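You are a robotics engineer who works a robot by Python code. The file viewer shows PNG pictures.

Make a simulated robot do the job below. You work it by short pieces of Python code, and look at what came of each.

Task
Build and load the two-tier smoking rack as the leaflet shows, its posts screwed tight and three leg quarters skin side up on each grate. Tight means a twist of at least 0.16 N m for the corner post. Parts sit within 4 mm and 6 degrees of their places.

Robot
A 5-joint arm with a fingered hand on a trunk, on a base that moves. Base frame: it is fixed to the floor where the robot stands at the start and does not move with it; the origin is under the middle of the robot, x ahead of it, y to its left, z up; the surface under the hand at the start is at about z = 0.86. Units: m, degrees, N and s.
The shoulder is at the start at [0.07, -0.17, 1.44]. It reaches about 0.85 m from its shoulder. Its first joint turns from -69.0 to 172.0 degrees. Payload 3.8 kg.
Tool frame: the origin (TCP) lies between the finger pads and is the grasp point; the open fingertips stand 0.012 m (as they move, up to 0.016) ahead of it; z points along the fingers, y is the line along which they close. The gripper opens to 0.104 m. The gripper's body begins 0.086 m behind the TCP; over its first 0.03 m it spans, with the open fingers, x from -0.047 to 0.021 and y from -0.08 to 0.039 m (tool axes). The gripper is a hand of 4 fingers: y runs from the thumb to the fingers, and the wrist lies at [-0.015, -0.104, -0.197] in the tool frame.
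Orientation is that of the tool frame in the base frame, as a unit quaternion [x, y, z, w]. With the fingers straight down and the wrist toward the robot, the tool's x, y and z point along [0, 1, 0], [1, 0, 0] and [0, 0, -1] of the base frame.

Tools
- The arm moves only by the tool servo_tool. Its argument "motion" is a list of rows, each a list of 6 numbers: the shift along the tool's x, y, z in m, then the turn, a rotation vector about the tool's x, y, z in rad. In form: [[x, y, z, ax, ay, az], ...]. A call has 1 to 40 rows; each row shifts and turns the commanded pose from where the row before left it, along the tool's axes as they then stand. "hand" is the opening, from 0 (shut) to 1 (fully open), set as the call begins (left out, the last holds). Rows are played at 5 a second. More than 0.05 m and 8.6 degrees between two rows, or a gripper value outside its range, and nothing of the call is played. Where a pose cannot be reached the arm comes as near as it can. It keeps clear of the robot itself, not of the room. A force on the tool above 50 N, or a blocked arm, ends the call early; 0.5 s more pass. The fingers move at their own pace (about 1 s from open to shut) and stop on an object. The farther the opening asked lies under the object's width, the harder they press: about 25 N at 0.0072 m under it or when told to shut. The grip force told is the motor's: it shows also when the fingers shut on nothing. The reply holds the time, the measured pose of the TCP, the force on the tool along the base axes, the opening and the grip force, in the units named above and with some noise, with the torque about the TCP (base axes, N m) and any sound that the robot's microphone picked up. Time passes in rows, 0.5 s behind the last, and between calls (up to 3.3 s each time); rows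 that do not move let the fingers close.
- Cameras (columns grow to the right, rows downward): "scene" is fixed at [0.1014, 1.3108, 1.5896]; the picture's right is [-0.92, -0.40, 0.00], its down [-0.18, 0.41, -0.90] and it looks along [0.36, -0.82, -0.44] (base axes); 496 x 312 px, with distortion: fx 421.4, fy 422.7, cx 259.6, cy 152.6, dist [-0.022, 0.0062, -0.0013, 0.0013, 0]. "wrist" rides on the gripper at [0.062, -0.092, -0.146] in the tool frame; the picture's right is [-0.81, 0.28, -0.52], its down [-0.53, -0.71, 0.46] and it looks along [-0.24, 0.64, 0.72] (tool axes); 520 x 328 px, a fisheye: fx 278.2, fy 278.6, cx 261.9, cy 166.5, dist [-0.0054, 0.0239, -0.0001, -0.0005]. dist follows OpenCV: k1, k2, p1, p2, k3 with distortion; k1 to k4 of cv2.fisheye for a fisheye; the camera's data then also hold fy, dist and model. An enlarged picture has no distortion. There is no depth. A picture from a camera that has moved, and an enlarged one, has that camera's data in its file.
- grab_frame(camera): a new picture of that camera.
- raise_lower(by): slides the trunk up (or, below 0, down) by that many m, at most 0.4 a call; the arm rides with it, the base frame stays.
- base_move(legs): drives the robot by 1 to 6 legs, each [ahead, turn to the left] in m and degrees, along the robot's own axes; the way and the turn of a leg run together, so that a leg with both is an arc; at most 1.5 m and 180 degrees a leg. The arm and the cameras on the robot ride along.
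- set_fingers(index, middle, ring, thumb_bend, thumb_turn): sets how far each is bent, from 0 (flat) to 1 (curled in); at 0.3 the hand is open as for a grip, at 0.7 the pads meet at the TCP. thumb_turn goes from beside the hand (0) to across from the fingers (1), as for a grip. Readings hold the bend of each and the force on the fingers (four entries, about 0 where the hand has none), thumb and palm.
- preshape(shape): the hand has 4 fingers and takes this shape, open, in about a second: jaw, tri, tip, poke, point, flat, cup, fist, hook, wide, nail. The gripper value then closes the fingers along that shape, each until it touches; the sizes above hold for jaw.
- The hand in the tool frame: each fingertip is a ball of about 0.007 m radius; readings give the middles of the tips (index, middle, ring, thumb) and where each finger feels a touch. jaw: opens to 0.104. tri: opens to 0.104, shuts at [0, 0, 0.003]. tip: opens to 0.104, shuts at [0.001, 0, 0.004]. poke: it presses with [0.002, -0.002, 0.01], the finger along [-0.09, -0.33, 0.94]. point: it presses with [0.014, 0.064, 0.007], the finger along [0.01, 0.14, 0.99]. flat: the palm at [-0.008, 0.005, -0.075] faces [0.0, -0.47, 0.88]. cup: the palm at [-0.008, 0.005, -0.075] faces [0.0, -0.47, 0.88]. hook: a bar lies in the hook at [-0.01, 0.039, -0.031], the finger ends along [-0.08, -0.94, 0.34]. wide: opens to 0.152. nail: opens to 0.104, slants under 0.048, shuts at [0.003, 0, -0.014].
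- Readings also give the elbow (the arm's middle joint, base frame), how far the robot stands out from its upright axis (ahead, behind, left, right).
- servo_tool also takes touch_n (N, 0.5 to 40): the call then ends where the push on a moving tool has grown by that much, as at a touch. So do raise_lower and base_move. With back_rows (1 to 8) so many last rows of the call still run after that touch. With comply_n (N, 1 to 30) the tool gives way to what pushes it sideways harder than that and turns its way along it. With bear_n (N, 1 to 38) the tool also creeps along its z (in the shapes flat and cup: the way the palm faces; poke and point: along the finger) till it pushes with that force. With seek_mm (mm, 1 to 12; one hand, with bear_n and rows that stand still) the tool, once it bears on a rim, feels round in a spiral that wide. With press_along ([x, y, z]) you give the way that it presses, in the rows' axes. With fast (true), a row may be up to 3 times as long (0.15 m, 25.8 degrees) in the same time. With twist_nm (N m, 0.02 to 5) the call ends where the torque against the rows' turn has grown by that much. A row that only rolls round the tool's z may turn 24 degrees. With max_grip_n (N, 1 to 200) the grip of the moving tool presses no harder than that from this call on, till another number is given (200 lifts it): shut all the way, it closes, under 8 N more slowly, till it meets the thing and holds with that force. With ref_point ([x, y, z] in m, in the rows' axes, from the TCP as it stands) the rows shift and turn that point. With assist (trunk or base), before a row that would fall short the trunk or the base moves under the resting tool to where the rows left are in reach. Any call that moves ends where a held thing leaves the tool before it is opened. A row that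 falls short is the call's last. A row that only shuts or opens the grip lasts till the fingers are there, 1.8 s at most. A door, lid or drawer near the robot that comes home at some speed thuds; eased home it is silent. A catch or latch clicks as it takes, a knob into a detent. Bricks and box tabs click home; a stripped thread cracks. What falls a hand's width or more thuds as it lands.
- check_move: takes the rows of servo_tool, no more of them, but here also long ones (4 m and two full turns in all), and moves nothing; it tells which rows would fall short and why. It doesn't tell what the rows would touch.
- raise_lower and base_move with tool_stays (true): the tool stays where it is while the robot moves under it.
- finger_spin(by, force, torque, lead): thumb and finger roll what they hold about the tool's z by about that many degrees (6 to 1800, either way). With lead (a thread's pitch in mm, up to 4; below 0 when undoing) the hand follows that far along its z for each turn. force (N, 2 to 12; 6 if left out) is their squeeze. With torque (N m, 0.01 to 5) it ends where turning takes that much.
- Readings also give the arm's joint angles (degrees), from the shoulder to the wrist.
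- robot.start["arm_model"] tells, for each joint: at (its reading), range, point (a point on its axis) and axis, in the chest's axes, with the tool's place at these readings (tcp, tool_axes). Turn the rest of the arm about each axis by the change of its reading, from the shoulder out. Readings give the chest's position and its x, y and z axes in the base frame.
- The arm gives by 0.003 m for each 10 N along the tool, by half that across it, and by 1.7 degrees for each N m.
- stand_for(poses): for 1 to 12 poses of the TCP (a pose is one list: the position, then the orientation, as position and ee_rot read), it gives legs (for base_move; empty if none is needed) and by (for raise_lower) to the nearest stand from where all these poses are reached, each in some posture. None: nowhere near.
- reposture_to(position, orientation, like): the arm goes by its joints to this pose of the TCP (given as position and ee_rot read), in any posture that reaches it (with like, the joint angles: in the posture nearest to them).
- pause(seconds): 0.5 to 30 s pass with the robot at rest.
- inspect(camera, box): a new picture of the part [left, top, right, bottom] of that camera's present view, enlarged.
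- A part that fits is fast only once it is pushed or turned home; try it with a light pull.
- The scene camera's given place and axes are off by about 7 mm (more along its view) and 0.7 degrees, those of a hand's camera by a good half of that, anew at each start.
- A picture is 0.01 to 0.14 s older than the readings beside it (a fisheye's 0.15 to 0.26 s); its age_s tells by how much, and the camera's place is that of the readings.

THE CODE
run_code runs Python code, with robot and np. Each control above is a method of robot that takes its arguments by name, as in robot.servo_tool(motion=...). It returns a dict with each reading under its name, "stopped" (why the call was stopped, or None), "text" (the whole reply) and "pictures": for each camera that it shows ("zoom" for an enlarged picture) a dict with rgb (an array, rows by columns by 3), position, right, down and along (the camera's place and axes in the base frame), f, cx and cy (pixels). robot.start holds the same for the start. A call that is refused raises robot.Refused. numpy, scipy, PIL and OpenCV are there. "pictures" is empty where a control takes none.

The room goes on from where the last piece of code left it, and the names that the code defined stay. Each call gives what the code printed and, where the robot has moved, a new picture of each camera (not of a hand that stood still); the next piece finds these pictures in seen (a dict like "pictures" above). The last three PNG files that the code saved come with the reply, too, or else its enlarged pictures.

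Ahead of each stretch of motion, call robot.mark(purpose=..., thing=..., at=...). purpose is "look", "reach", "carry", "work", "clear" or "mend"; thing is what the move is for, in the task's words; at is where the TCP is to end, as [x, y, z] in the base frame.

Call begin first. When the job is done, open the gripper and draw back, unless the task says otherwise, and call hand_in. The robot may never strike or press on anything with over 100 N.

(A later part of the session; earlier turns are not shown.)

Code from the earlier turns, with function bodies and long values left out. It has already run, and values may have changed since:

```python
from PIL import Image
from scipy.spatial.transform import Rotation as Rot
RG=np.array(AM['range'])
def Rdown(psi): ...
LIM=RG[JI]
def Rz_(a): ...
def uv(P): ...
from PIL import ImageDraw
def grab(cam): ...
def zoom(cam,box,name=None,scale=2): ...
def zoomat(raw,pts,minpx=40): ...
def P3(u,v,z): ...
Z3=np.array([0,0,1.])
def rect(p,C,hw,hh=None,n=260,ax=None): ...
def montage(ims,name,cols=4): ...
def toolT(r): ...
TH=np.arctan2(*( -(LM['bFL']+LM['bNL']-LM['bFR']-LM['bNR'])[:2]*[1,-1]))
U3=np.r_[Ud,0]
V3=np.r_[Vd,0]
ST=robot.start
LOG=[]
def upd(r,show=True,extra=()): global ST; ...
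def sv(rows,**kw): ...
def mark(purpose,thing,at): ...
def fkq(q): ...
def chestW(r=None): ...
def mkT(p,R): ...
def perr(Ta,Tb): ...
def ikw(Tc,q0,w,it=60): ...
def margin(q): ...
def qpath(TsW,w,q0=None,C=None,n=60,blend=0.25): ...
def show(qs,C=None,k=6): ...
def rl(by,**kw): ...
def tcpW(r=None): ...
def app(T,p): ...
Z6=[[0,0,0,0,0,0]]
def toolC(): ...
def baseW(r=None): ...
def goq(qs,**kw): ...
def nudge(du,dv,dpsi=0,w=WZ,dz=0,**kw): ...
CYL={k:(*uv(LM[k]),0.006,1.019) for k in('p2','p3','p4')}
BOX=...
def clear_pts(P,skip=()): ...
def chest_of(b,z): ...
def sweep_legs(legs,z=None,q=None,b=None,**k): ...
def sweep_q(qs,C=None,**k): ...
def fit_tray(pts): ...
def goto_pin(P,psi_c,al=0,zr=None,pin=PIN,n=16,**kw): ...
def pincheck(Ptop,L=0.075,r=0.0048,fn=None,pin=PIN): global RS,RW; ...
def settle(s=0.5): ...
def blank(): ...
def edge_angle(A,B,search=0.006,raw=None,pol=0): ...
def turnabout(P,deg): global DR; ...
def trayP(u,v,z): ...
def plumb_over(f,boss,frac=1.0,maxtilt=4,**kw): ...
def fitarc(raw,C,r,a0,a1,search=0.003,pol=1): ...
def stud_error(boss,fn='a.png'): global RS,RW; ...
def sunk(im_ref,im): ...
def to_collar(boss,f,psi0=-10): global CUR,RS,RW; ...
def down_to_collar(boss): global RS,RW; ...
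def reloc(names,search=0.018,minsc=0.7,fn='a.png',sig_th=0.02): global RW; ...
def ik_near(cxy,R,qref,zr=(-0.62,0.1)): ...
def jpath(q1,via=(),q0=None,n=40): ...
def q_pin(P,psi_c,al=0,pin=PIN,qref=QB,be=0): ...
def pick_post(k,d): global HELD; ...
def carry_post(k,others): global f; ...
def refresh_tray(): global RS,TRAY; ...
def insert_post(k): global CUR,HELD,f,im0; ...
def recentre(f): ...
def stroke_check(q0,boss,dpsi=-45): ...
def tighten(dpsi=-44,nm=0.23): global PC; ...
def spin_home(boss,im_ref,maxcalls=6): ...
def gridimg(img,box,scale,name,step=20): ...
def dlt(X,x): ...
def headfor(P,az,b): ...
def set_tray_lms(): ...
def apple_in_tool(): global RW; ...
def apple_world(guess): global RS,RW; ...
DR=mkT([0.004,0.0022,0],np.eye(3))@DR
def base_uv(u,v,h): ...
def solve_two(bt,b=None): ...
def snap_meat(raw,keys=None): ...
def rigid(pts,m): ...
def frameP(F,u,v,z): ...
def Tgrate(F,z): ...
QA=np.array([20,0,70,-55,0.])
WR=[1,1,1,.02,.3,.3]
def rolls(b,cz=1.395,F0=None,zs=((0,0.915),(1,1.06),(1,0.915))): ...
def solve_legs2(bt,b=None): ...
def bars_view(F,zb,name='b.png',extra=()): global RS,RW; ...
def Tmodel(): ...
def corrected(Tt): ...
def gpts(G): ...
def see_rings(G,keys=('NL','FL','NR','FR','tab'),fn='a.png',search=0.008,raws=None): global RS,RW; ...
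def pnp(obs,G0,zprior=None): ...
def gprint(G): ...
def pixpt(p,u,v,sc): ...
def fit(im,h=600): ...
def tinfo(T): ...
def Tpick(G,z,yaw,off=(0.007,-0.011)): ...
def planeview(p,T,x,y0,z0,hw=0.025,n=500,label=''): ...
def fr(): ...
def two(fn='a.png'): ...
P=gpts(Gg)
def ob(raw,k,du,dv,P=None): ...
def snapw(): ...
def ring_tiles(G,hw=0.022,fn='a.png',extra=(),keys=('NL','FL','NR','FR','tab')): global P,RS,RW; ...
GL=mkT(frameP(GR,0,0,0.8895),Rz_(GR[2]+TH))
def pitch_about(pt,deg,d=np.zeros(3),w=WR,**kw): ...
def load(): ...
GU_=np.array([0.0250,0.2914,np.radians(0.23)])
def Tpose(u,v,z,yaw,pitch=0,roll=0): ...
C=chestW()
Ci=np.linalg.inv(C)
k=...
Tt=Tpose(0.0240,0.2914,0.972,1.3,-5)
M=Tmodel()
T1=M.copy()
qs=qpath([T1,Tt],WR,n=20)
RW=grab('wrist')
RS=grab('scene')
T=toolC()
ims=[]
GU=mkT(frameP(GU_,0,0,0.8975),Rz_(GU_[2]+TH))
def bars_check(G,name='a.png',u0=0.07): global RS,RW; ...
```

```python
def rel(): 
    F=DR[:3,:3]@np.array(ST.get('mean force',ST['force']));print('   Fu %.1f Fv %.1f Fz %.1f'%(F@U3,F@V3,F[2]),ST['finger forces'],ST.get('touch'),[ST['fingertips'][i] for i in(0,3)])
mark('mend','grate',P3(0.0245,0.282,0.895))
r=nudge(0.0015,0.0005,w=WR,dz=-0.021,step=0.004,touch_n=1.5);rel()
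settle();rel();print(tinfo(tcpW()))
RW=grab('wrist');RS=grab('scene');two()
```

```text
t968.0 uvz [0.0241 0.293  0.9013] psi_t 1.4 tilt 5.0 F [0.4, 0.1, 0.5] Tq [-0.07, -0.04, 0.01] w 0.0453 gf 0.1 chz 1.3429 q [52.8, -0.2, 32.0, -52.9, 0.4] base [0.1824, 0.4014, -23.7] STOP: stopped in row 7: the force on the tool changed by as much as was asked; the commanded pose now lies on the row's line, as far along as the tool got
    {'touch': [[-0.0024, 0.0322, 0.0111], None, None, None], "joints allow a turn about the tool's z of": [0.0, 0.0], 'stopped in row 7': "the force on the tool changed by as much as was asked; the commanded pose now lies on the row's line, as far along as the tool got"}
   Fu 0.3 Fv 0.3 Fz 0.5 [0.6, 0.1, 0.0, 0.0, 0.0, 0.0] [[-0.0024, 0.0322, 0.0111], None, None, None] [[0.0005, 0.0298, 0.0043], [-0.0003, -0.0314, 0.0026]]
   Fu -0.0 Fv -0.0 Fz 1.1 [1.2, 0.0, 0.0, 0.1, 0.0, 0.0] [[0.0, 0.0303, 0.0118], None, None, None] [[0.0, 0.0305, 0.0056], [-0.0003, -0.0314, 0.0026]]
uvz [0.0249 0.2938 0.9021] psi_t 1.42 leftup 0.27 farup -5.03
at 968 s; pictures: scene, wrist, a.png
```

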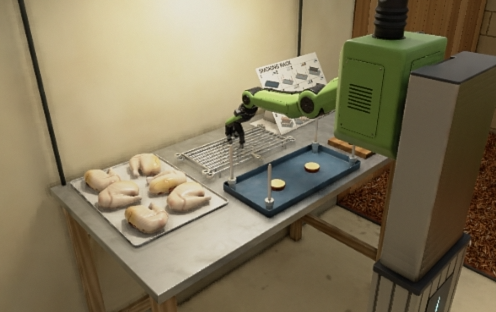

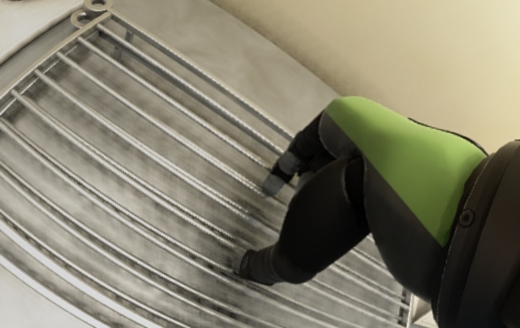

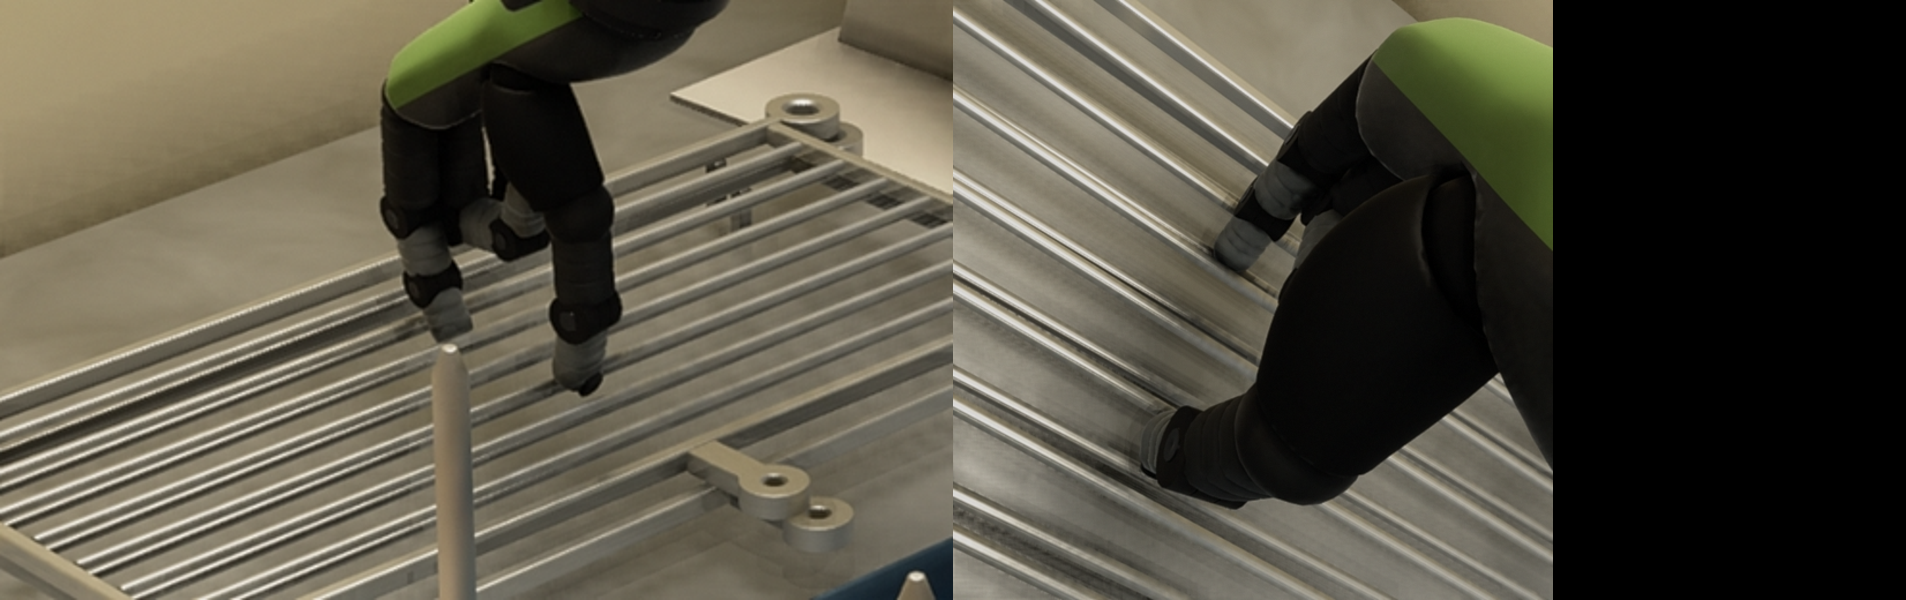

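```python
r=nudge(0,-0.0115,w=WR,dz=-0.003,step=0.002,touch_n=8,tail=Z6*2);rel()
settle();rel();print(tinfo(tcpW()))
Gg=mkT(P3(0.0245,0.2835,0.8975),Rz_(np.radians(1.4)+TH))
ring_tiles(Gg,fn='b.png');PU=dict(P);two()
```

```text
t970.9 uvz [0.0236 0.2872 0.903 ] psi_t 1.4 tilt 4.6 F [1.8, -0.2, 1.2] Tq [0.02, 0.06, 0.0] w 0.04 gf 10.3 chz 1.3429 q [49.1, -0.2, 39.7, -56.3, 0.4] base [0.1824, 0.4014, -23.7] STOP: stopped in row 9: the force on the tool changed by as much as was asked; the commanded pose now lies on the row's line, as far along as the tool got
    {'touch': [[0.0002, 0.0264, 0.0053], None, None, [-0.0023, -0.0193, 0.0098]], "joints allow a turn about the tool's z of": [0.0, 0.0], 'stopped in row 9': "the force on the tool changed by as much as was asked; the commanded pose now lies on the row's line, as far along as the tool got"}
   Fu 0.6 Fv 1.7 Fz 1.2 [7.0, 0.0, 0.1, 0.0, 7.3, 0.0] [[0.0002, 0.0264, 0.0053], None, None, [-0.0023, -0.0193, 0.0098]] [[-0.0004, 0.0306, 0.004], [0.001, -0.0197, 0.0018]]
   Fu 0.4 Fv 3.6 Fz 2.1 [4.0, 0.0, 0.1, 0.1, 3.9, 0.0] [[0.0003, 0.0269, 0.0049], None, None, [-0.0011, -0.0206, 0.0094]] [[-0.0004, 0.0306, 0.004], [0.0008, -0.021, 0.0019]]
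uvz [0.0235 0.2869 0.9032] psi_t 1.26 leftup 0.36 farup -4.55
at 971 s; pictures: scene, wrist, b.png, a.png
```

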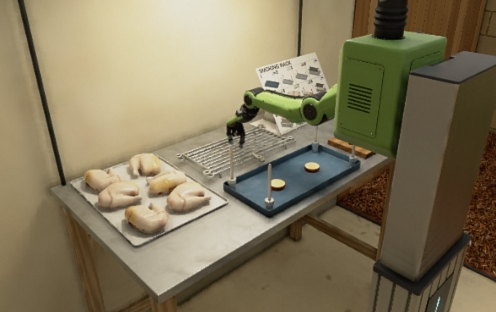

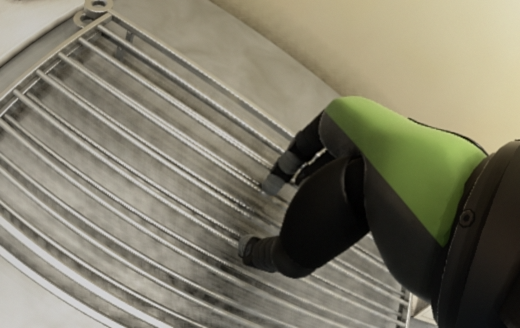

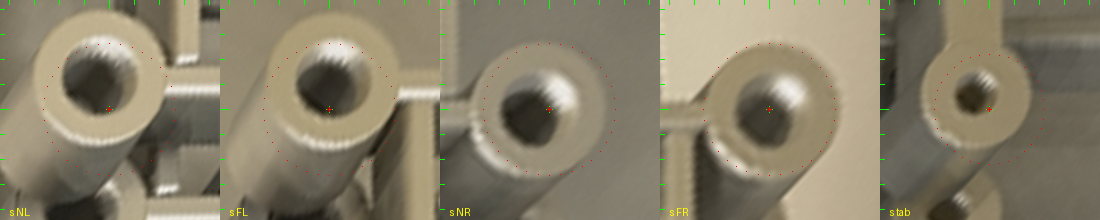

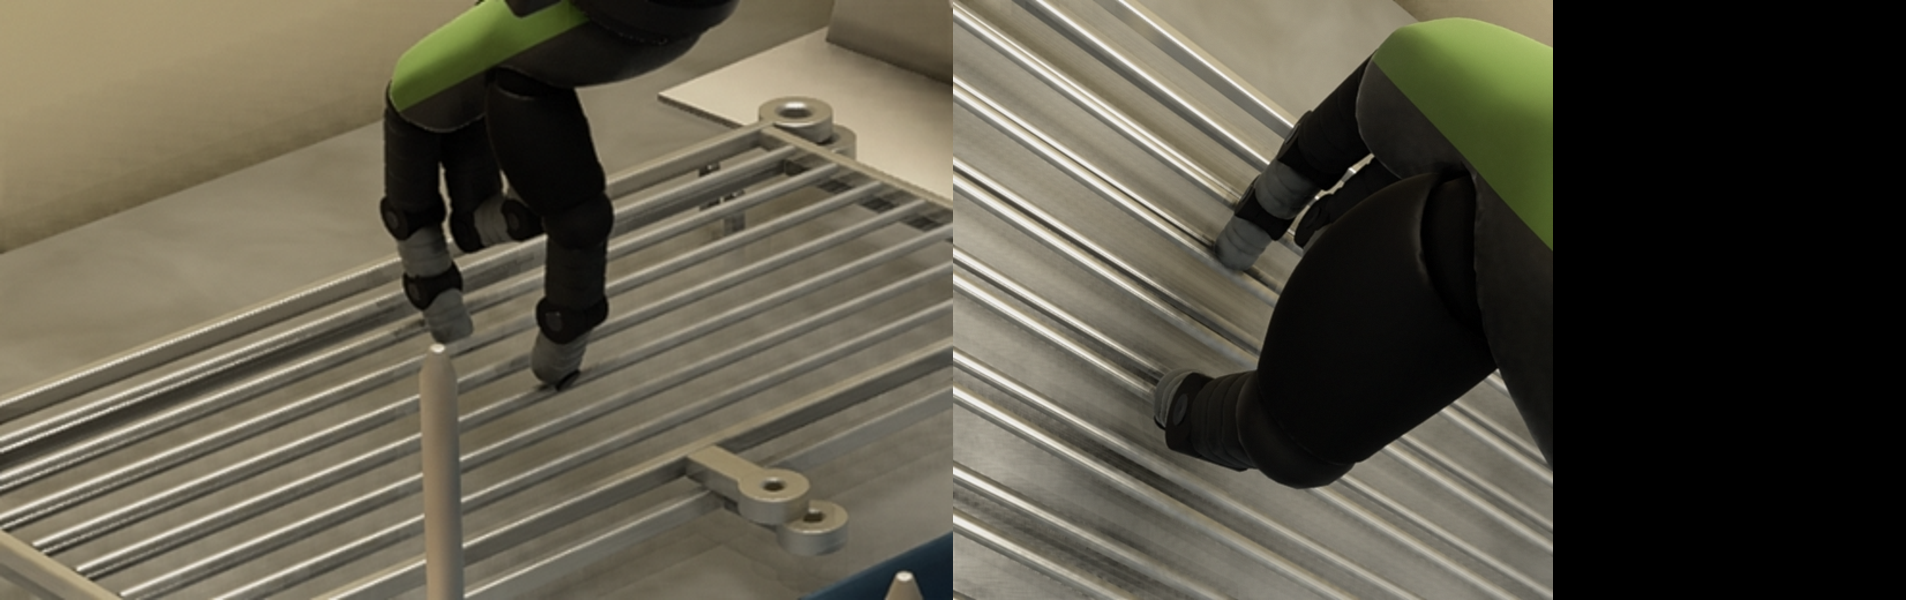

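```python
def to_pose(Tt,w=WR,**kw):
    """relative move from the reported pose to Tt"""
    e=perr(tcpW(),Tt);M=Tmodel();T=mkT(M[:3,3]+e[:3],Rot.from_rotvec(e[3:]).as_matrix()@M[:3,:3]);return goq(qpath([T],w,n=8),**kw)
r=sv(Z6*3,hand=0.49);rel()
r=to_pose(Tpose(0.0245,0.2867,0.8995,1.3,0.5),step=0.002,ang=1.5,touch_n=3,tail=Z6);rel()
settle();rel();print(tinfo(tcpW()))
RW=grab('wrist');RS=grab('scene');two()
```

```text
t972.9 uvz [0.024  0.2852 0.9008] psi_t 1.4 tilt 4.5 F [0.4, -0.2, 0.2] Tq [0.0, -0.01, 0.02] w 0.0529 gf 0.0 chz 1.3429 q [48.6, -0.2, 40.3, -56.4, 0.4] base [0.1824, 0.4014, -23.7]  
    {'mean force': [0.65, -0.21, 1.84], 'touch': [[0.0002, 0.0367, 0.0108], None, None, None], "joints allow a turn about the tool's z of": [0.0, 0.0]}
   Fu 0.1 Fv 0.7 Fz 1.8 [0.4, 0.0, 0.0, 0.0, 0.1, 0.1] [[0.0002, 0.0367, 0.0108], None, None, None] [[0.0004, 0.0365, 0.0039], [0.0005, -0.0304, 0.0022]]
t974.3 uvz [0.0247 0.2857 0.9   ] psi_t 1.4 tilt 0.5 F [0.7, 0.6, -0.1] Tq [0.0, -0.02, 0.01] w 0.05 gf 0.0 chz 1.3429 q [44.1, -0.2, 47.1, -53.7, 0.4] base [0.1824, 0.4014, -23.7]  
    {'touch': [None, None, None, [0.0038, -0.041, 0.0052]], "joints allow a turn about the tool's z of": [0.0, 0.0]}
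   Fu 0.8 Fv 0.4 Fz -0.1 [0.0, 0.1, 0.0, 0.2, 0.6, 0.0] [None, None, None, [0.0038, -0.041, 0.0052]] [[-0.0002, 0.0331, 0.0044], [0.0, -0.0334, 0.0032]]
   Fu -0.2 Fv -0.0 Fz 0.1 [0.1, 0.1, 0.1, 0.1, 0.5, 0.0] [None, None, None, [0.0037, -0.0408, 0.0047]] [[-0.0002, 0.0331, 0.0044], [0.0, -0.0334, 0.0032]]
uvz [0.0246 0.2857 0.9001] psi_t 1.44 leftup 0.32 farup 0.35
at 975 s; pictures: scene, wrist, a.png
```

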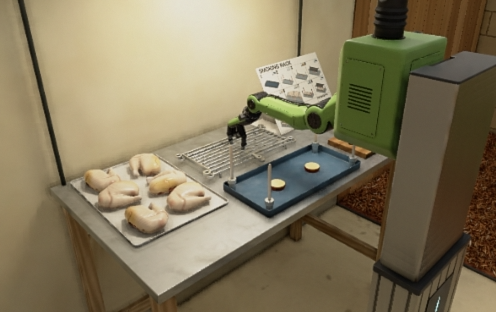

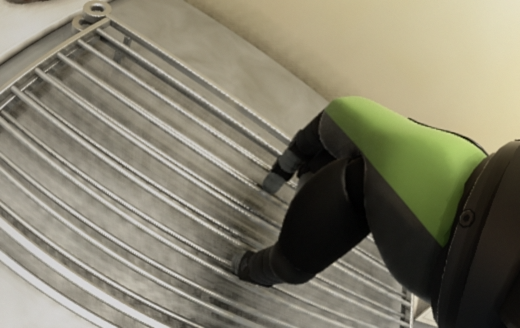

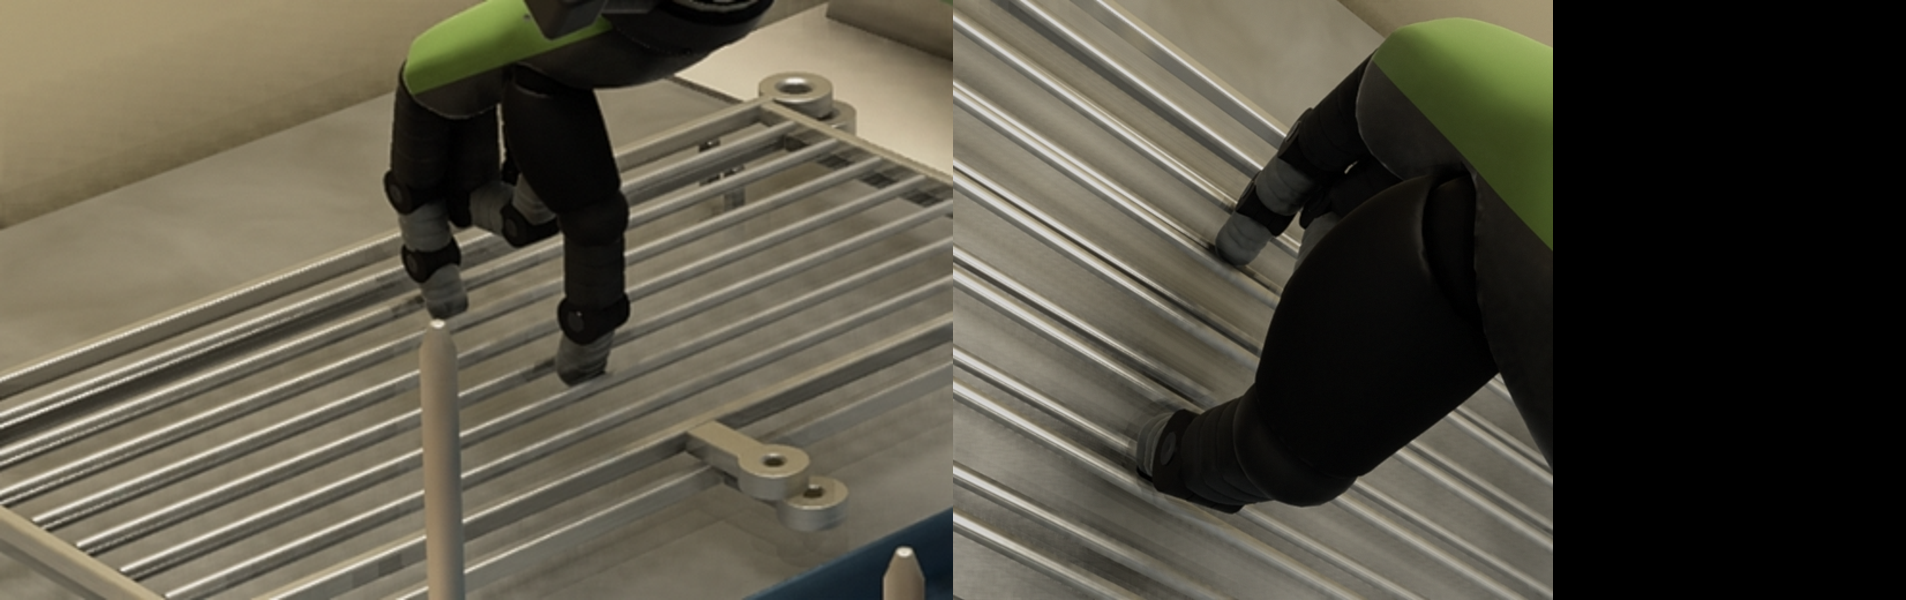

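```python
r=nudge(0,0.0007,w=WR,dz=-0.0015,step=0.002,hand=0,max_grip_n=8,tail=Z6*4);rel()
r=nudge(0,-0.0055,w=WR,dz=-0.0003,step=0.0015,touch_n=8,tail=Z6*2);rel()
settle();rel();print(tinfo(tcpW()))
Gg=mkT(P3(0.0245,0.2835,0.8975),Rz_(np.radians(1.4)+TH))
ring_tiles(GL,fn='c.png');ring_tiles(Gg,fn='b.png');PU=dict(P);two()
```

```text
t976.3 uvz [0.0251 0.2867 0.9004] psi_t 1.4 tilt 0.5 F [-0.2, -1.6, 1.4] Tq [0.03, 0.06, 0.01] w 0.0435 gf 8.0 chz 1.3429 q [44.5, -0.2, 46.3, -53.4, 0.4] base [0.1824, 0.4014, -23.7]  
    {'mean force': [-0.19, -0.45, 1.95], 'touch': [[0.0003, 0.0233, 0.0044], None, None, [-0.0002, -0.0253, 0.0051]], "joints allow a turn about the tool's z of": [0.0, 0.0]}
   Fu -0.5 Fv 0.0 Fz 1.9 [7.8, 0.0, 0.1, 0.0, 8.4, 0.0] [[0.0003, 0.0233, 0.0044], None, None, [-0.0002, -0.0253, 0.0051]] [[0.0006, 0.0279, 0.0039], [-0.0009, -0.0283, 0.0033]]
t978.1 uvz [0.0241 0.2823 0.9004] psi_t 1.4 tilt 0.6 F [2.3, -1.5, 1.7] Tq [0.0, 0.02, 0.01] w 0.0438 gf 8.2 chz 1.3429 q [43.1, -0.3, 48.9, -54.5, 0.4] base [0.1825, 0.4014, -23.7]  
    {'mean force': [2.81, -1.64, 1.75], 'touch': [[0.0006, 0.0249, 0.0042], None, None, [0.0003, -0.0229, 0.0046]], "joints allow a turn about the tool's z of": [0.0, 0.0]}
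   Fu -0.3 Fv 3.2 Fz 1.8 [9.5, 0.0, 0.0, 0.0, 6.9, 0.0] [[0.0006, 0.0249, 0.0042], None, None, [0.0003, -0.0229, 0.0046]] [[0.0005, 0.0305, 0.004], [-0.0001, -0.0277, 0.0024]]
   Fu -0.8 Fv 3.1 Fz 2.2 [9.5, 0.0, 0.1, 0.0, 6.8, 0.0] [[-0.0002, 0.0261, 0.0034], None, None, [-0.0004, -0.0237, 0.0046]] [[0.0005, 0.0305, 0.004], [-0.0001, -0.0277, 0.0024]]
uvz [0.0241 0.2823 0.9005] psi_t 1.44 leftup 0.35 farup 0.51
at 979 s; pictures: scene, wrist, c.png, b.png, a.png
```

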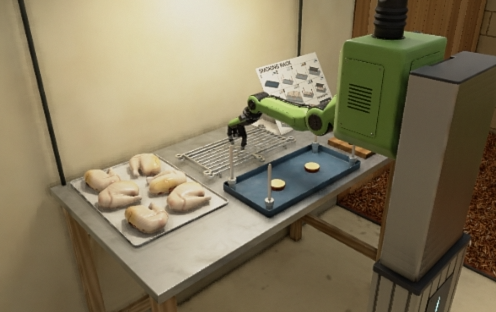

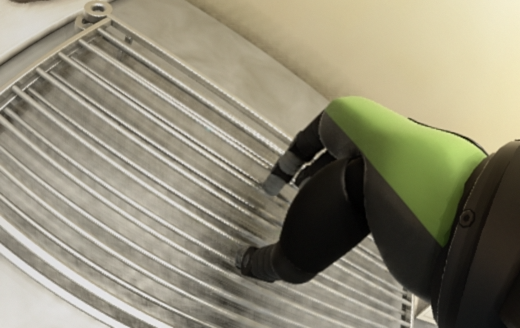

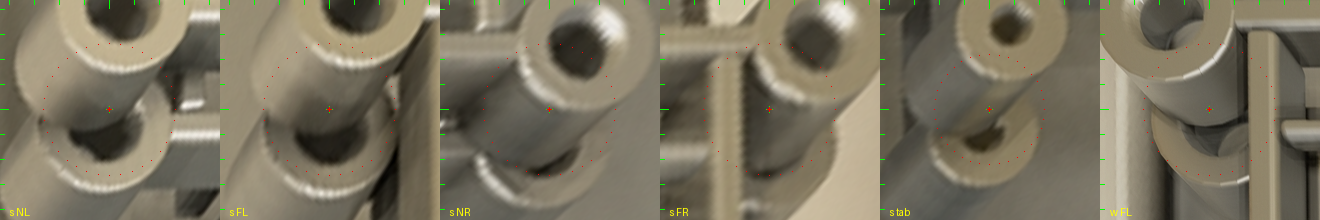

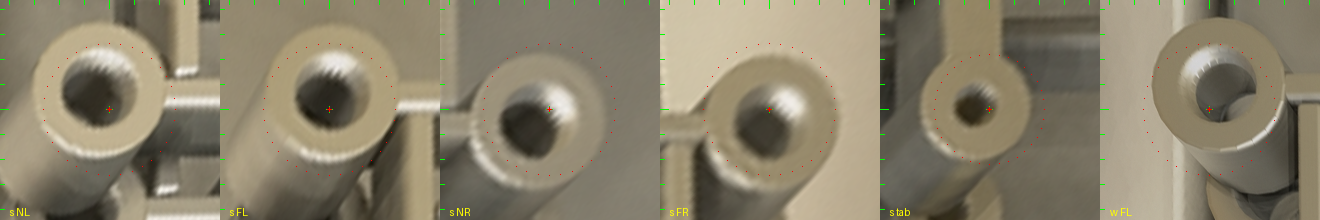

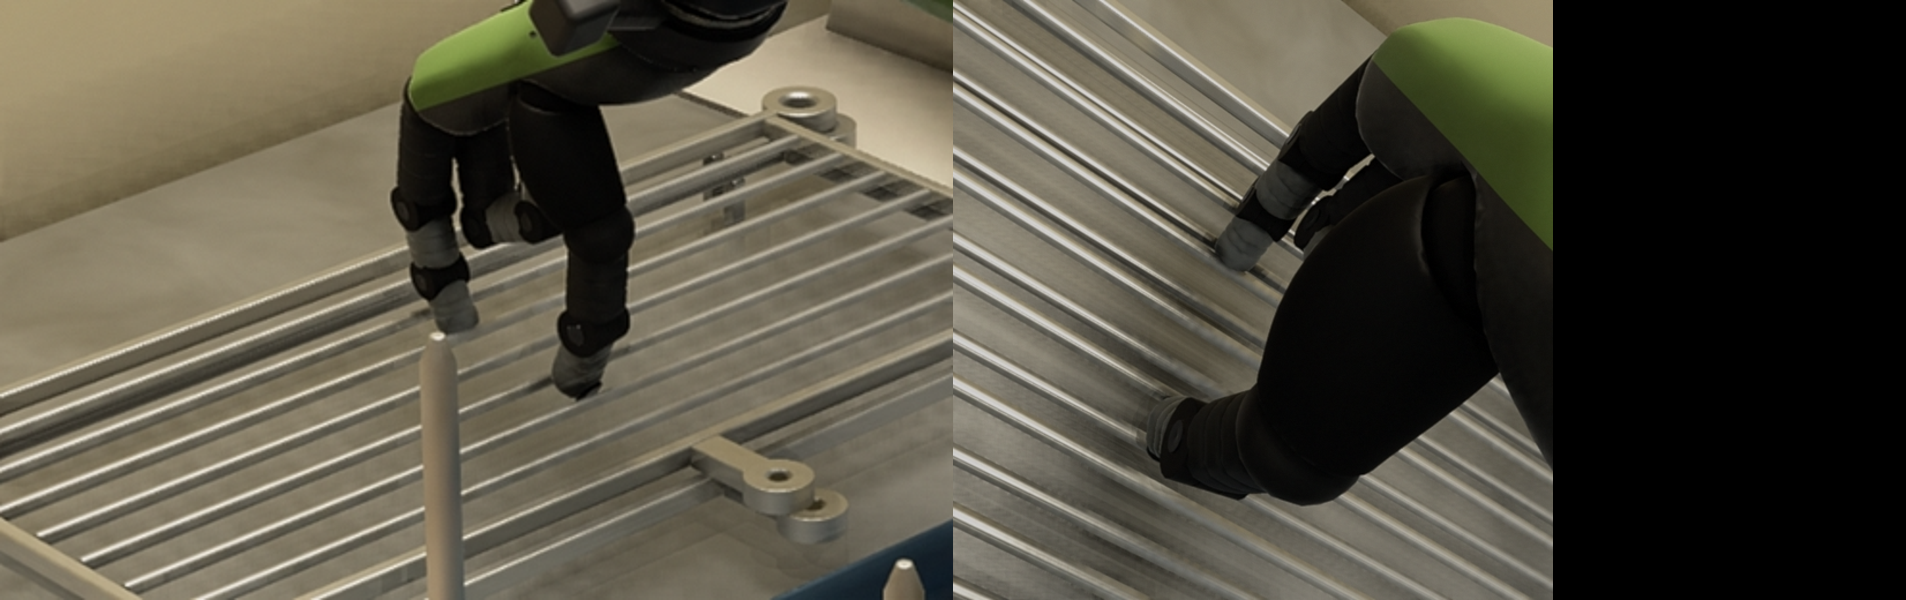

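```python
GU_=np.array([0.0245,0.2843,np.radians(0.6)]);GL_=np.array([0.022,0.2754,np.radians(1.37)])
b=baseW()
for cz in(1.343,1.30,1.26):
  C=chest_of(b,cz);Ci=np.linalg.inv(C)
  for uh in(-0.14,-0.11):
    for p_,z in((-4.8,0.895),(4.2,0.902),(1,0.92)):
        Pw=frameP(GU_,uh,0.0553,z);u_,v_=uv(Pw[:2])
        q,e=ikw(Ci@Tpose(u_,v_,z,0.6,p_),QA,WR);print(cz,uh,tinfo(C@fkq(q)),q.round(1),'err %.4f margin %.1f'%(np.linalg.norm(e[:3]),margin(q)))
print(CYL.keys(),BOX)
blank()
```

```text
1.343 -0.14 uvz [-0.1023  0.3039  0.9069] psi_t 0.20 leftup -8.67 farup -4.47 [ 59.2   8.5  19.2 -45.4  -7.9] err 0.0410 margin 17.2
1.343 -0.14 uvz [-0.1104  0.3275  0.9079] psi_t 1.48 leftup -10.23 farup 4.39 [ 65.2   8.9   2.6 -25.7  -9.7] err 0.0155 margin 0.6
1.343 -0.14 uvz [-0.11    0.3267  0.9255] psi_t 0.91 leftup -9.48 farup 1.16 [ 67.1   9.    3.7 -32.1  -9.6] err 0.0161 margin 1.7
1.343 -0.11 uvz [-0.076   0.3059  0.9066] psi_t 0.28 leftup -6.68 farup -4.56 [ 59.3   6.7  19.2 -45.8  -6. ] err 0.0378 margin 17.2
1.343 -0.11 uvz [-0.0821  0.3296  0.9069] psi_t 1.25 leftup -7.83 farup 4.35 [ 65.3   7.    2.6 -26.1  -7.3] err 0.0125 margin 0.6
1.343 -0.11 uvz [-0.0818  0.3289  0.9246] psi_t 0.82 leftup -7.26 farup 1.12 [ 67.3   7.1   3.6 -32.4  -7.3] err 0.0131 margin 1.6
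1.3 -0.14 uvz [-0.107   0.3175  0.9023] psi_t 0.17 leftup -8.15 farup -4.58 [ 69.7   9.1   4.7 -41.4  -9.2] err 0.0259 margin 2.7
1.3 -0.14 uvz [-0.1148  0.3412  0.902 ] psi_t 1.37 leftup -10.85 farup 4.29 [ 60.7   9.3  20.2 -39.   -9.5] err 0.0002 margin 18.2
1.3 -0.14 uvz [-0.1142  0.3388  0.9207] psi_t 0.77 leftup -9.37 farup 1.20 [ 71.7   9.5   1.9 -34.7 -10.2] err 0.0025 margin -0.1
1.3 -0.11 uvz [-0.0796  0.3197  0.9017] psi_t 0.25 leftup -6.26 farup -4.65 [ 69.7   7.1   4.7 -41.8  -7. ] err 0.0227 margin 2.7
1.3 -0.11 uvz [-0.0848  0.3408  0.902 ] psi_t 1.20 leftup -8.46 farup 4.29 [ 58.4   7.3  25.6 -42.3  -7. ] err 0.0001 margin 23.6
1.3 -0.11 uvz [-0.0848  0.3408  0.92  ] psi_t 0.72 leftup -7.77 farup 1.11 [ 62.9   7.4  21.2 -45.6  -7.1] err 0.0001 margin 19.2
1.26 -0.14 uvz [-0.1107  0.3283  0.8982] psi_t 0.05 leftup -8.21 farup -4.60 [ 71.2   9.4   8.8 -47.1  -9.6] err 0.0138 margin 6.8
1.26 -0.14 uvz [-0.1148  0.3411  0.902 ] psi_t 1.41 leftup -11.44 farup 4.29 [ 57.1   9.5  35.9 -50.9  -9.4] err 0.0001 margin 32.5
1.26 -0.14 uvz [-0.1148  0.3411  0.92  ] psi_t 0.76 leftup -10.52 farup 1.14 [ 61.4   9.6  32.  -54.6  -9.5] err 0.0001 margin 30.0
1.26 -0.11 uvz [-0.0824  0.3307  0.8975] psi_t 0.15 leftup -6.30 farup -4.66 [ 71.3   7.4   8.9 -47.5  -7.3] err 0.0106 margin 6.9
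1.26 -0.11 uvz [-0.0848  0.3408  0.902 ] psi_t 1.23 leftup -8.84 farup 4.29 [ 56.2   7.5  38.3 -52.7  -7. ] err 0.0001 margin 30.5
1.26 -0.11 uvz [-0.0848  0.3408  0.92  ] psi_t 0.72 leftup -8.16 farup 1.12 [ 60.3   7.5  34.7 -56.5  -7.1] err 0.0001 margin 30.5
dict_keys(['sp1', 'sp2', 'sp3', 'sp4', 'th1', 'th2', 'PFL', 'PNL', 'PNR', 'tab', 'PFR', 'apR', 'apL']) {'grates': (-0.207, 0.247, 0.175, 0.39, 0.919), 'meat': (0.28, 0.62, 0.01, 0.48, 0.935), 'leaflet': (-0.65, -0.225, 0.285, 0.45, 1.16), 'wall': (-2, 2, 0.53, 1, 3), 'tray': (-0.24, 0.24, -0.115, 0.115, 0.889), 'board': (-0.56, -0.305, -0.082, 0.106, 0.883), 'table': (-0.66, 0.64, -0.14, 0.53, 0.864)}
at 979 s; pictures: z.png
```

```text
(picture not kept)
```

```python
for cz in(1.343,1.32,1.30):
  C=chest_of(b,cz);Ci=np.linalg.inv(C)
  for uh in(-0.16,-0.13):
    for p_,z in((1.5,0.898),(1.5,0.92)):
        Pw=frameP(GU_,uh,0,z);u_,v_=uv(Pw[:2])
        q,e=ikw(Ci@Tpose(u_,v_,z,0.6,p_),QA,[1,1,1,0.002,0.3,0.3]);print(cz,uh,tinfo(C@fkq(q)),q.round(1),'err %.4f margin %.1f'%(np.linalg.norm(e[:3]),margin(q)))
print(RG,LIM)
blank()
```

```text
1.343 -0.16 uvz [-0.1355  0.286   0.898 ] psi_t 0.98 leftup -13.52 farup 1.68 [ 43.9  11.1  44.7 -49.1  -8.7] err 0.0000 margin 34.1
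1.343 -0.16 uvz [-0.1355  0.286   0.92  ] psi_t 0.99 leftup -13.85 farup 1.68 [ 43.4  11.4  50.  -53.9  -8.8] err 0.0000 margin 34.4
1.343 -0.13 uvz [-0.1055  0.2857  0.898 ] psi_t 0.90 leftup -10.86 farup 1.65 [ 43.2   9.1  46.9 -50.9  -6.7] err 0.0000 margin 32.1
1.343 -0.13 uvz [-0.1055  0.2857  0.92  ] psi_t 0.91 leftup -11.13 farup 1.65 [ 42.8   9.3  51.9 -55.6  -6.9] err 0.0000 margin 32.3
1.32 -0.16 uvz [-0.1355  0.286   0.898 ] psi_t 0.99 leftup -13.86 farup 1.68 [ 43.4  11.4  50.2 -54.2  -8.8] err 0.0000 margin 34.4
1.32 -0.16 uvz [-0.1355  0.286   0.92  ] psi_t 1.00 leftup -14.16 farup 1.68 [ 43.4  11.6  54.6 -58.5  -9. ] err 0.0000 margin 34.6
1.32 -0.13 uvz [-0.1055  0.2857  0.898 ] psi_t 0.91 leftup -11.14 farup 1.65 [ 42.8   9.3  52.1 -55.8  -6.9] err 0.0000 margin 32.3
1.32 -0.13 uvz [-0.1055  0.2857  0.92  ] psi_t 0.91 leftup -11.38 farup 1.66 [ 42.9   9.5  56.3 -60.1  -7. ] err 0.0000 margin 32.5
1.3 -0.16 uvz [-0.1355  0.286   0.898 ] psi_t 0.99 leftup -14.14 farup 1.68 [ 43.4  11.6  54.2 -58.1  -9. ] err 0.0000 margin 34.6
1.3 -0.16 uvz [-0.1355  0.286   0.92  ] psi_t 1.00 leftup -14.41 farup 1.69 [ 43.8  11.8  57.9 -62.1  -9.2] err 0.0000 margin 34.8
1.3 -0.13 uvz [-0.1055  0.2857  0.898 ] psi_t 0.91 leftup -11.36 farup 1.66 [ 42.9   9.5  56.  -59.7  -7. ] err 0.0000 margin 32.5
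1.3 -0.13 uvz [-0.1055  0.2857  0.92  ] psi_t 0.92 leftup -11.58 farup 1.66 [ 43.4   9.6  59.5 -63.7  -7.2] err 0.0000 margin 32.6
[[ -66.  170.]
 [ -23.  147.]
 [   0.    0.]
 [   2.  144.]
 [   0.    0.]
 [-115.  115.]
 [-172.  172.]] [[ -66.  170.]
 [ -23.  147.]
 [   2.  144.]
 [-115.  115.]
 [-172.  172.]]
at 979 s; pictures: z.png
```

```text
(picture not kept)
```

```python
WR2=[1,1,1,0.002,0.3,0.3]
Tt=Tpose(-0.1355,0.2862,0.903,0.25,1.3)
mark('mend','grate',Tt[:3,3])
r=nudge(0,0.0015,w=WR,hand=0.48,tail=Z6*2)
off=tcpW()[:3,3]-Tmodel()[:3,3]
def mT(T): T=T.copy();T[:3,3]-=off;return T
qs=qpath([mT(Tpose(0.022,0.284,0.916,1.3,0.5)),mT(Tpose(-0.133,0.2862,0.916,0.25,1.3)),mT(Tt)],WR2,n=40);show(qs,k=5)
r=goq(qs,step=0.02,ang=3,tail=Z6);rel()
settle();rel();print(tinfo(tcpW()))
RW=grab('wrist');RS=grab('scene');print(tinfo(toolC()))
GU=mkT(frameP(GU_,0,0,0.8975),Rz_(GU_[2]+TH));im=bars_check(GU,u0=-0.09,name='b.png');two()
```

```text
t979.4 uvz [0.0238 0.2843 0.9001] psi_t 1.4 tilt 0.6 F [0.2, 0.0, 1.7] Tq [-0.03, -0.04, 0.02] w 0.048 gf 0.1 chz 1.3429 q [43.5, -0.2, 48.1, -54.1, 0.4] base [0.1824, 0.4014, -23.7]  
    {'mean force': [0.46, 0.15, 1.44], 'touch': [[0.0024, 0.0342, 0.0111], None, None, None], "joints allow a turn about the tool's z of": [0.0, 0.0]}
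  uvz [0.0236 0.2846 0.8992] psi_t 1 tilt 1 [ 44.  -0.  48. -54.   0.]
  uvz [-0.0047  0.2846  0.9151] psi_t 1 tilt 2 [ 43.   2.  52. -58.  -1.]
  uvz [-0.0519  0.2853  0.9151] psi_t 1 tilt 6 [ 43.   5.  52. -57.  -4.]
  uvz [-0.0992  0.2859  0.9151] psi_t 1 tilt 10 [ 43.   9.  50. -55.  -6.]
  uvz [-0.1357  0.2864  0.9021] psi_t 1 tilt 13 [ 44.  11.  45. -50.  -8.]
t981.9 uvz [-0.1354  0.2851  0.9028] psi_t 0.4 tilt 13.2 F [1.2, -0.4, 0.5] Tq [0.03, -0.01, -0.04] w 0.0497 gf 0.1 chz 1.3429 q [44.2, 11.2, 45.1, -50.1, -8.2] base [0.1824, 0.4014, -23.7]  
    {'touch': [None, None, None, [0.0029, -0.0389, 0.0052]], "joints allow a turn about the tool's z of": [0.0, 0.0]}
   Fu 0.1 Fv 1.3 Fz 0.5 [0.0, 0.0, 0.0, 0.0, 0.9, 0.0] [None, None, None, [0.0029, -0.0389, 0.0052]] [[-0.0001, 0.0325, 0.0046], [-0.0002, -0.032, 0.0022]]
   Fu -0.1 Fv 0.9 Fz 0.7 [0.1, 0.1, 0.0, 0.0, 0.7, 0.1] [None, None, None, [0.004, -0.0403, 0.0048]] [[-0.0001, 0.0325, 0.0046], [-0.0002, -0.032, 0.003]]
uvz [-0.1357  0.2849  0.9029] psi_t 0.44 leftup -13.16 farup 1.39
uvz [-0.1365  0.2852  0.9029] psi_t 0.62 leftup -13.24 farup 1.47
tips in grate frame (v,u,z) mm [array([  31.8, -162.2,    1.8]), array([ -32.7, -161.9,    1.7])]
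at 982 s; pictures: scene, wrist, b.png, a.png
```

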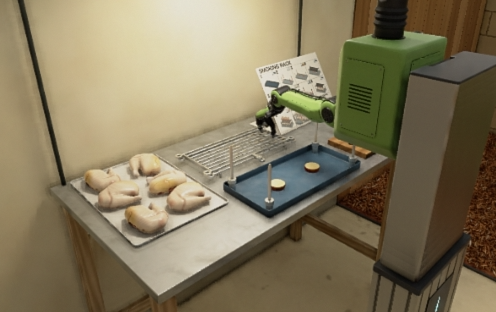

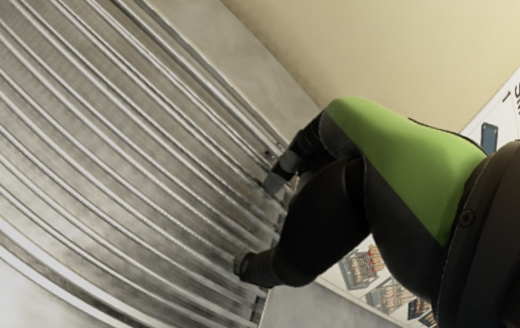

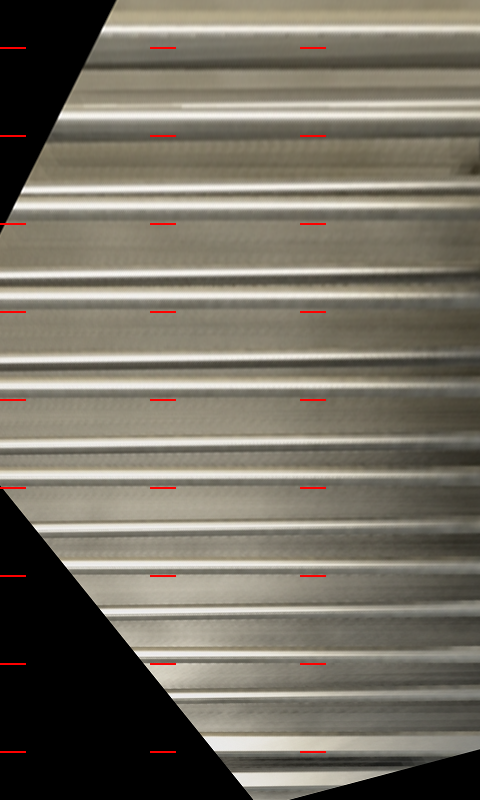

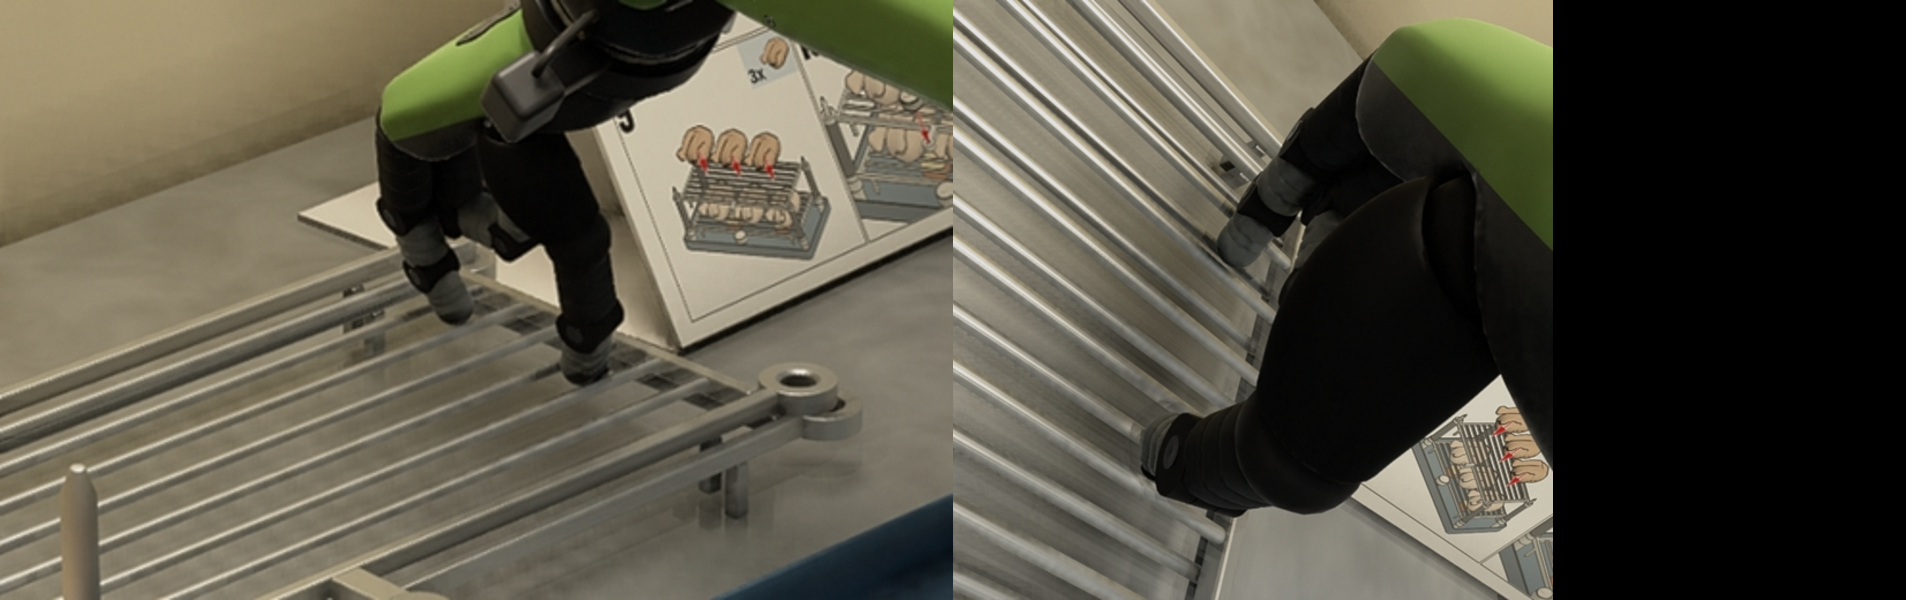

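```python
r=nudge(0,0.002,w=WR2,dz=-0.0045,step=0.002,hand=0.445,touch_n=5,tail=Z6);rel()
r=sv(Z6*3,hand=0,max_grip_n=25);rel()
r=nudge(0,0,w=WR2,dz=-0.006,step=0.0015,touch_n=15,tail=Z6);rel()
settle();rel();print(tinfo(tcpW()))
RW=grab('wrist');RS=grab('scene');two()
```

```text
t983.4 uvz [-0.1367  0.2855  0.9027] psi_t 0.4 tilt 13.2 F [1.0, -0.1, -0.2] Tq [-0.01, 0.02, -0.02] w 0.0472 gf 0.1 chz 1.3429 q [44.4, 11.2, 44.6, -49.8, -8.3] base [0.1824, 0.4014, -23.7] STOP: stopped in row 2: the held thing left the tool; the commanded pose is now the measured one
    {"joints allow a turn about the tool's z of": [0.0, 0.0], 'stopped in row 2': 'the held thing left the tool; the commanded pose is now the measured one'}
   Fu 0.3 Fv 0.9 Fz -0.2 [0.4, 0.0, 0.2, 0.1, 0.0, 0.1] None [[-0.0002, 0.031, 0.0038], [-0.0002, -0.032, 0.003]]
t984.9 uvz [-0.1362  0.2861  0.9057] psi_t 0.4 tilt 13.4 F [0.6, 2.7, 4.9] Tq [0.0, 0.03, -0.01] w 0.0336 gf 23.4 chz 1.3439 q [44.6, 11.3, 44.7, -50.0, -8.2] base [0.1824, 0.4014, -23.7]  
    {'mean force': [0.14, 0.37, 3.17], 'touch': [[-0.0001, 0.0231, 0.0111], None, None, [-0.0026, -0.0239, 0.0094]], "joints allow a turn about the tool's z of": [0.0, 0.0]}
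   Fu 0.4 Fv -0.0 Fz 3.2 [14.5, 0.0, 0.1, 0.0, 15.1, 0.0] [[-0.0001, 0.0231, 0.0111], None, None, [-0.0026, -0.0239, 0.0094]] [[0.0003, 0.0222, 0.0029], [0.0001, -0.0219, 0.0019]]
t986.5 uvz [-0.1364  0.2876  0.9059] psi_t 0.2 tilt 13.3 F [-0.7, 1.9, 13.6] Tq [0.07, 0.14, -0.19] w 0.0325 gf 25.4 chz 1.3427 q [44.9, 11.3, 43.9, -49.4, -8.1] base [0.1824, 0.4014, -23.7]  
    {'touch': [[0.0005, 0.0242, 0.0109], None, None, [-0.0022, -0.0237, 0.0101]], "joints allow a turn about the tool's z of": [0.0, 0.0]}
   Fu 1.4 Fv -1.4 Fz 13.6 [17.4, 0.0, 0.0, 0.0, 21.6, 0.1] [[0.0005, 0.0242, 0.0109], None, None, [-0.0022, -0.0237, 0.0101]] [[0.0008, 0.023, 0.0028], [0.0001, -0.0219, 0.0019]]
   Fu 1.5 Fv -1.3 Fz 12.5 [17.3, 0.0, 0.0, 0.0, 21.6, 0.1] [[0.0003, 0.0247, 0.0114], None, None, [-0.003, -0.0243, 0.0106]] [[0.0008, 0.023, 0.0028], [0.0001, -0.0219, 0.0019]]
uvz [-0.1364  0.2876  0.9059] psi_t 0.23 leftup -13.15 farup 1.83
at 987 s; pictures: scene, wrist, a.png
```

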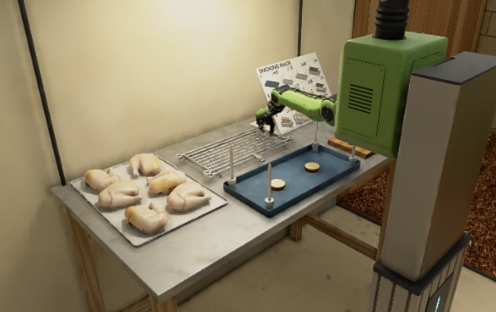

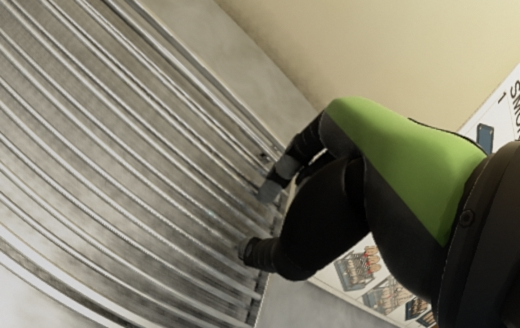

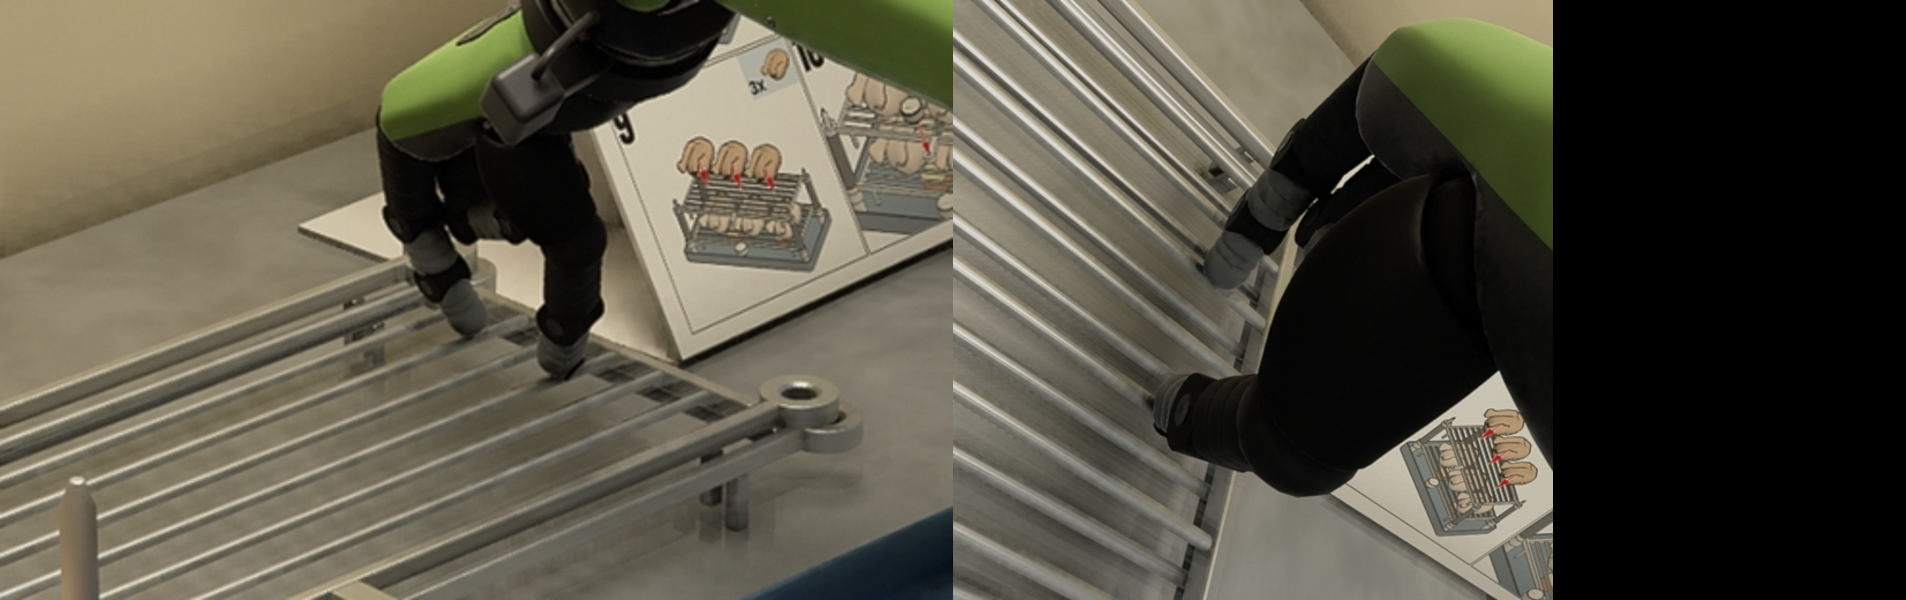

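```python
r=nudge(0,0,w=WR2,dz=0.005,step=0.003,hand=0.455,tail=Z6*3);rel()
print(tinfo(tcpW()))
for i in range(2):
    r=to_pose(Tpose(-0.136,0.2875,0.8975,0.3,1.5),w=WR2,step=0.002,touch_n=4,tail=Z6);rel()
    if not(r['stopped'] and 'left' in r['stopped']): break
settle();rel();print(tinfo(tcpW()))
RW=grab('wrist');RS=grab('scene');two()
```

```text
t990.2 uvz [-0.1366  0.2866  0.9   ] psi_t 0.5 tilt 13.3 F [-0.1, -0.6, -0.5] Tq [0.0, 0.03, 0.01] w 0.047 gf 0.1 chz 1.3428 q [44.5, 11.2, 43.9, -49.2, -8.3] base [0.1824, 0.4014, -23.7]  
    {'mean force': [0.12, -0.37, -0.15], "joints allow a turn about the tool's z of": [0.0, 0.0]}
   Fu -0.3 Fv 0.3 Fz -0.1 [0.2, 0.0, 0.1, 0.1, 0.0, 0.0] None [[0.0006, 0.0314, 0.0038], [0.0002, -0.0315, 0.0032]]
uvz [-0.1366  0.2866  0.9   ] psi_t 0.47 leftup -13.19 farup 1.64
t991.0 uvz [-0.1345  0.2874  0.8986] psi_t 0.6 tilt 13.3 F [-0.5, 0.5, 1.3] Tq [0.02, 0.03, 0.0] w 0.0466 gf 0.1 chz 1.3428 q [44.7, 11.1, 43.3, -48.8, -8.3] base [0.1824, 0.4014, -23.7]  
    {'touch': [[0.0021, 0.031, 0.0093], None, None, [0.001, -0.0309, 0.0098]], "joints allow a turn about the tool's z of": [0.0, 0.0]}
   Fu 0.2 Fv -0.7 Fz 1.3 [0.9, 0.1, 0.1, 0.1, 1.2, 0.0] [[0.0021, 0.031, 0.0093], None, None, [0.001, -0.0309, 0.0098]] [[0.0006, 0.0314, 0.0038], [0.0002, -0.0315, 0.0032]]
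   Fu -0.6 Fv -0.4 Fz 1.8 [0.2, 0.0, 0.0, 0.1, 1.8, 0.0] [None, None, None, [0.001, -0.0306, 0.0093]] [[0.0, 0.0313, 0.0029], [0.0002, -0.0315, 0.0032]]
uvz [-0.1344  0.2873  0.8984] psi_t 0.60 leftup -13.07 farup 1.43
at 992 s; pictures: scene, wrist, a.png
```

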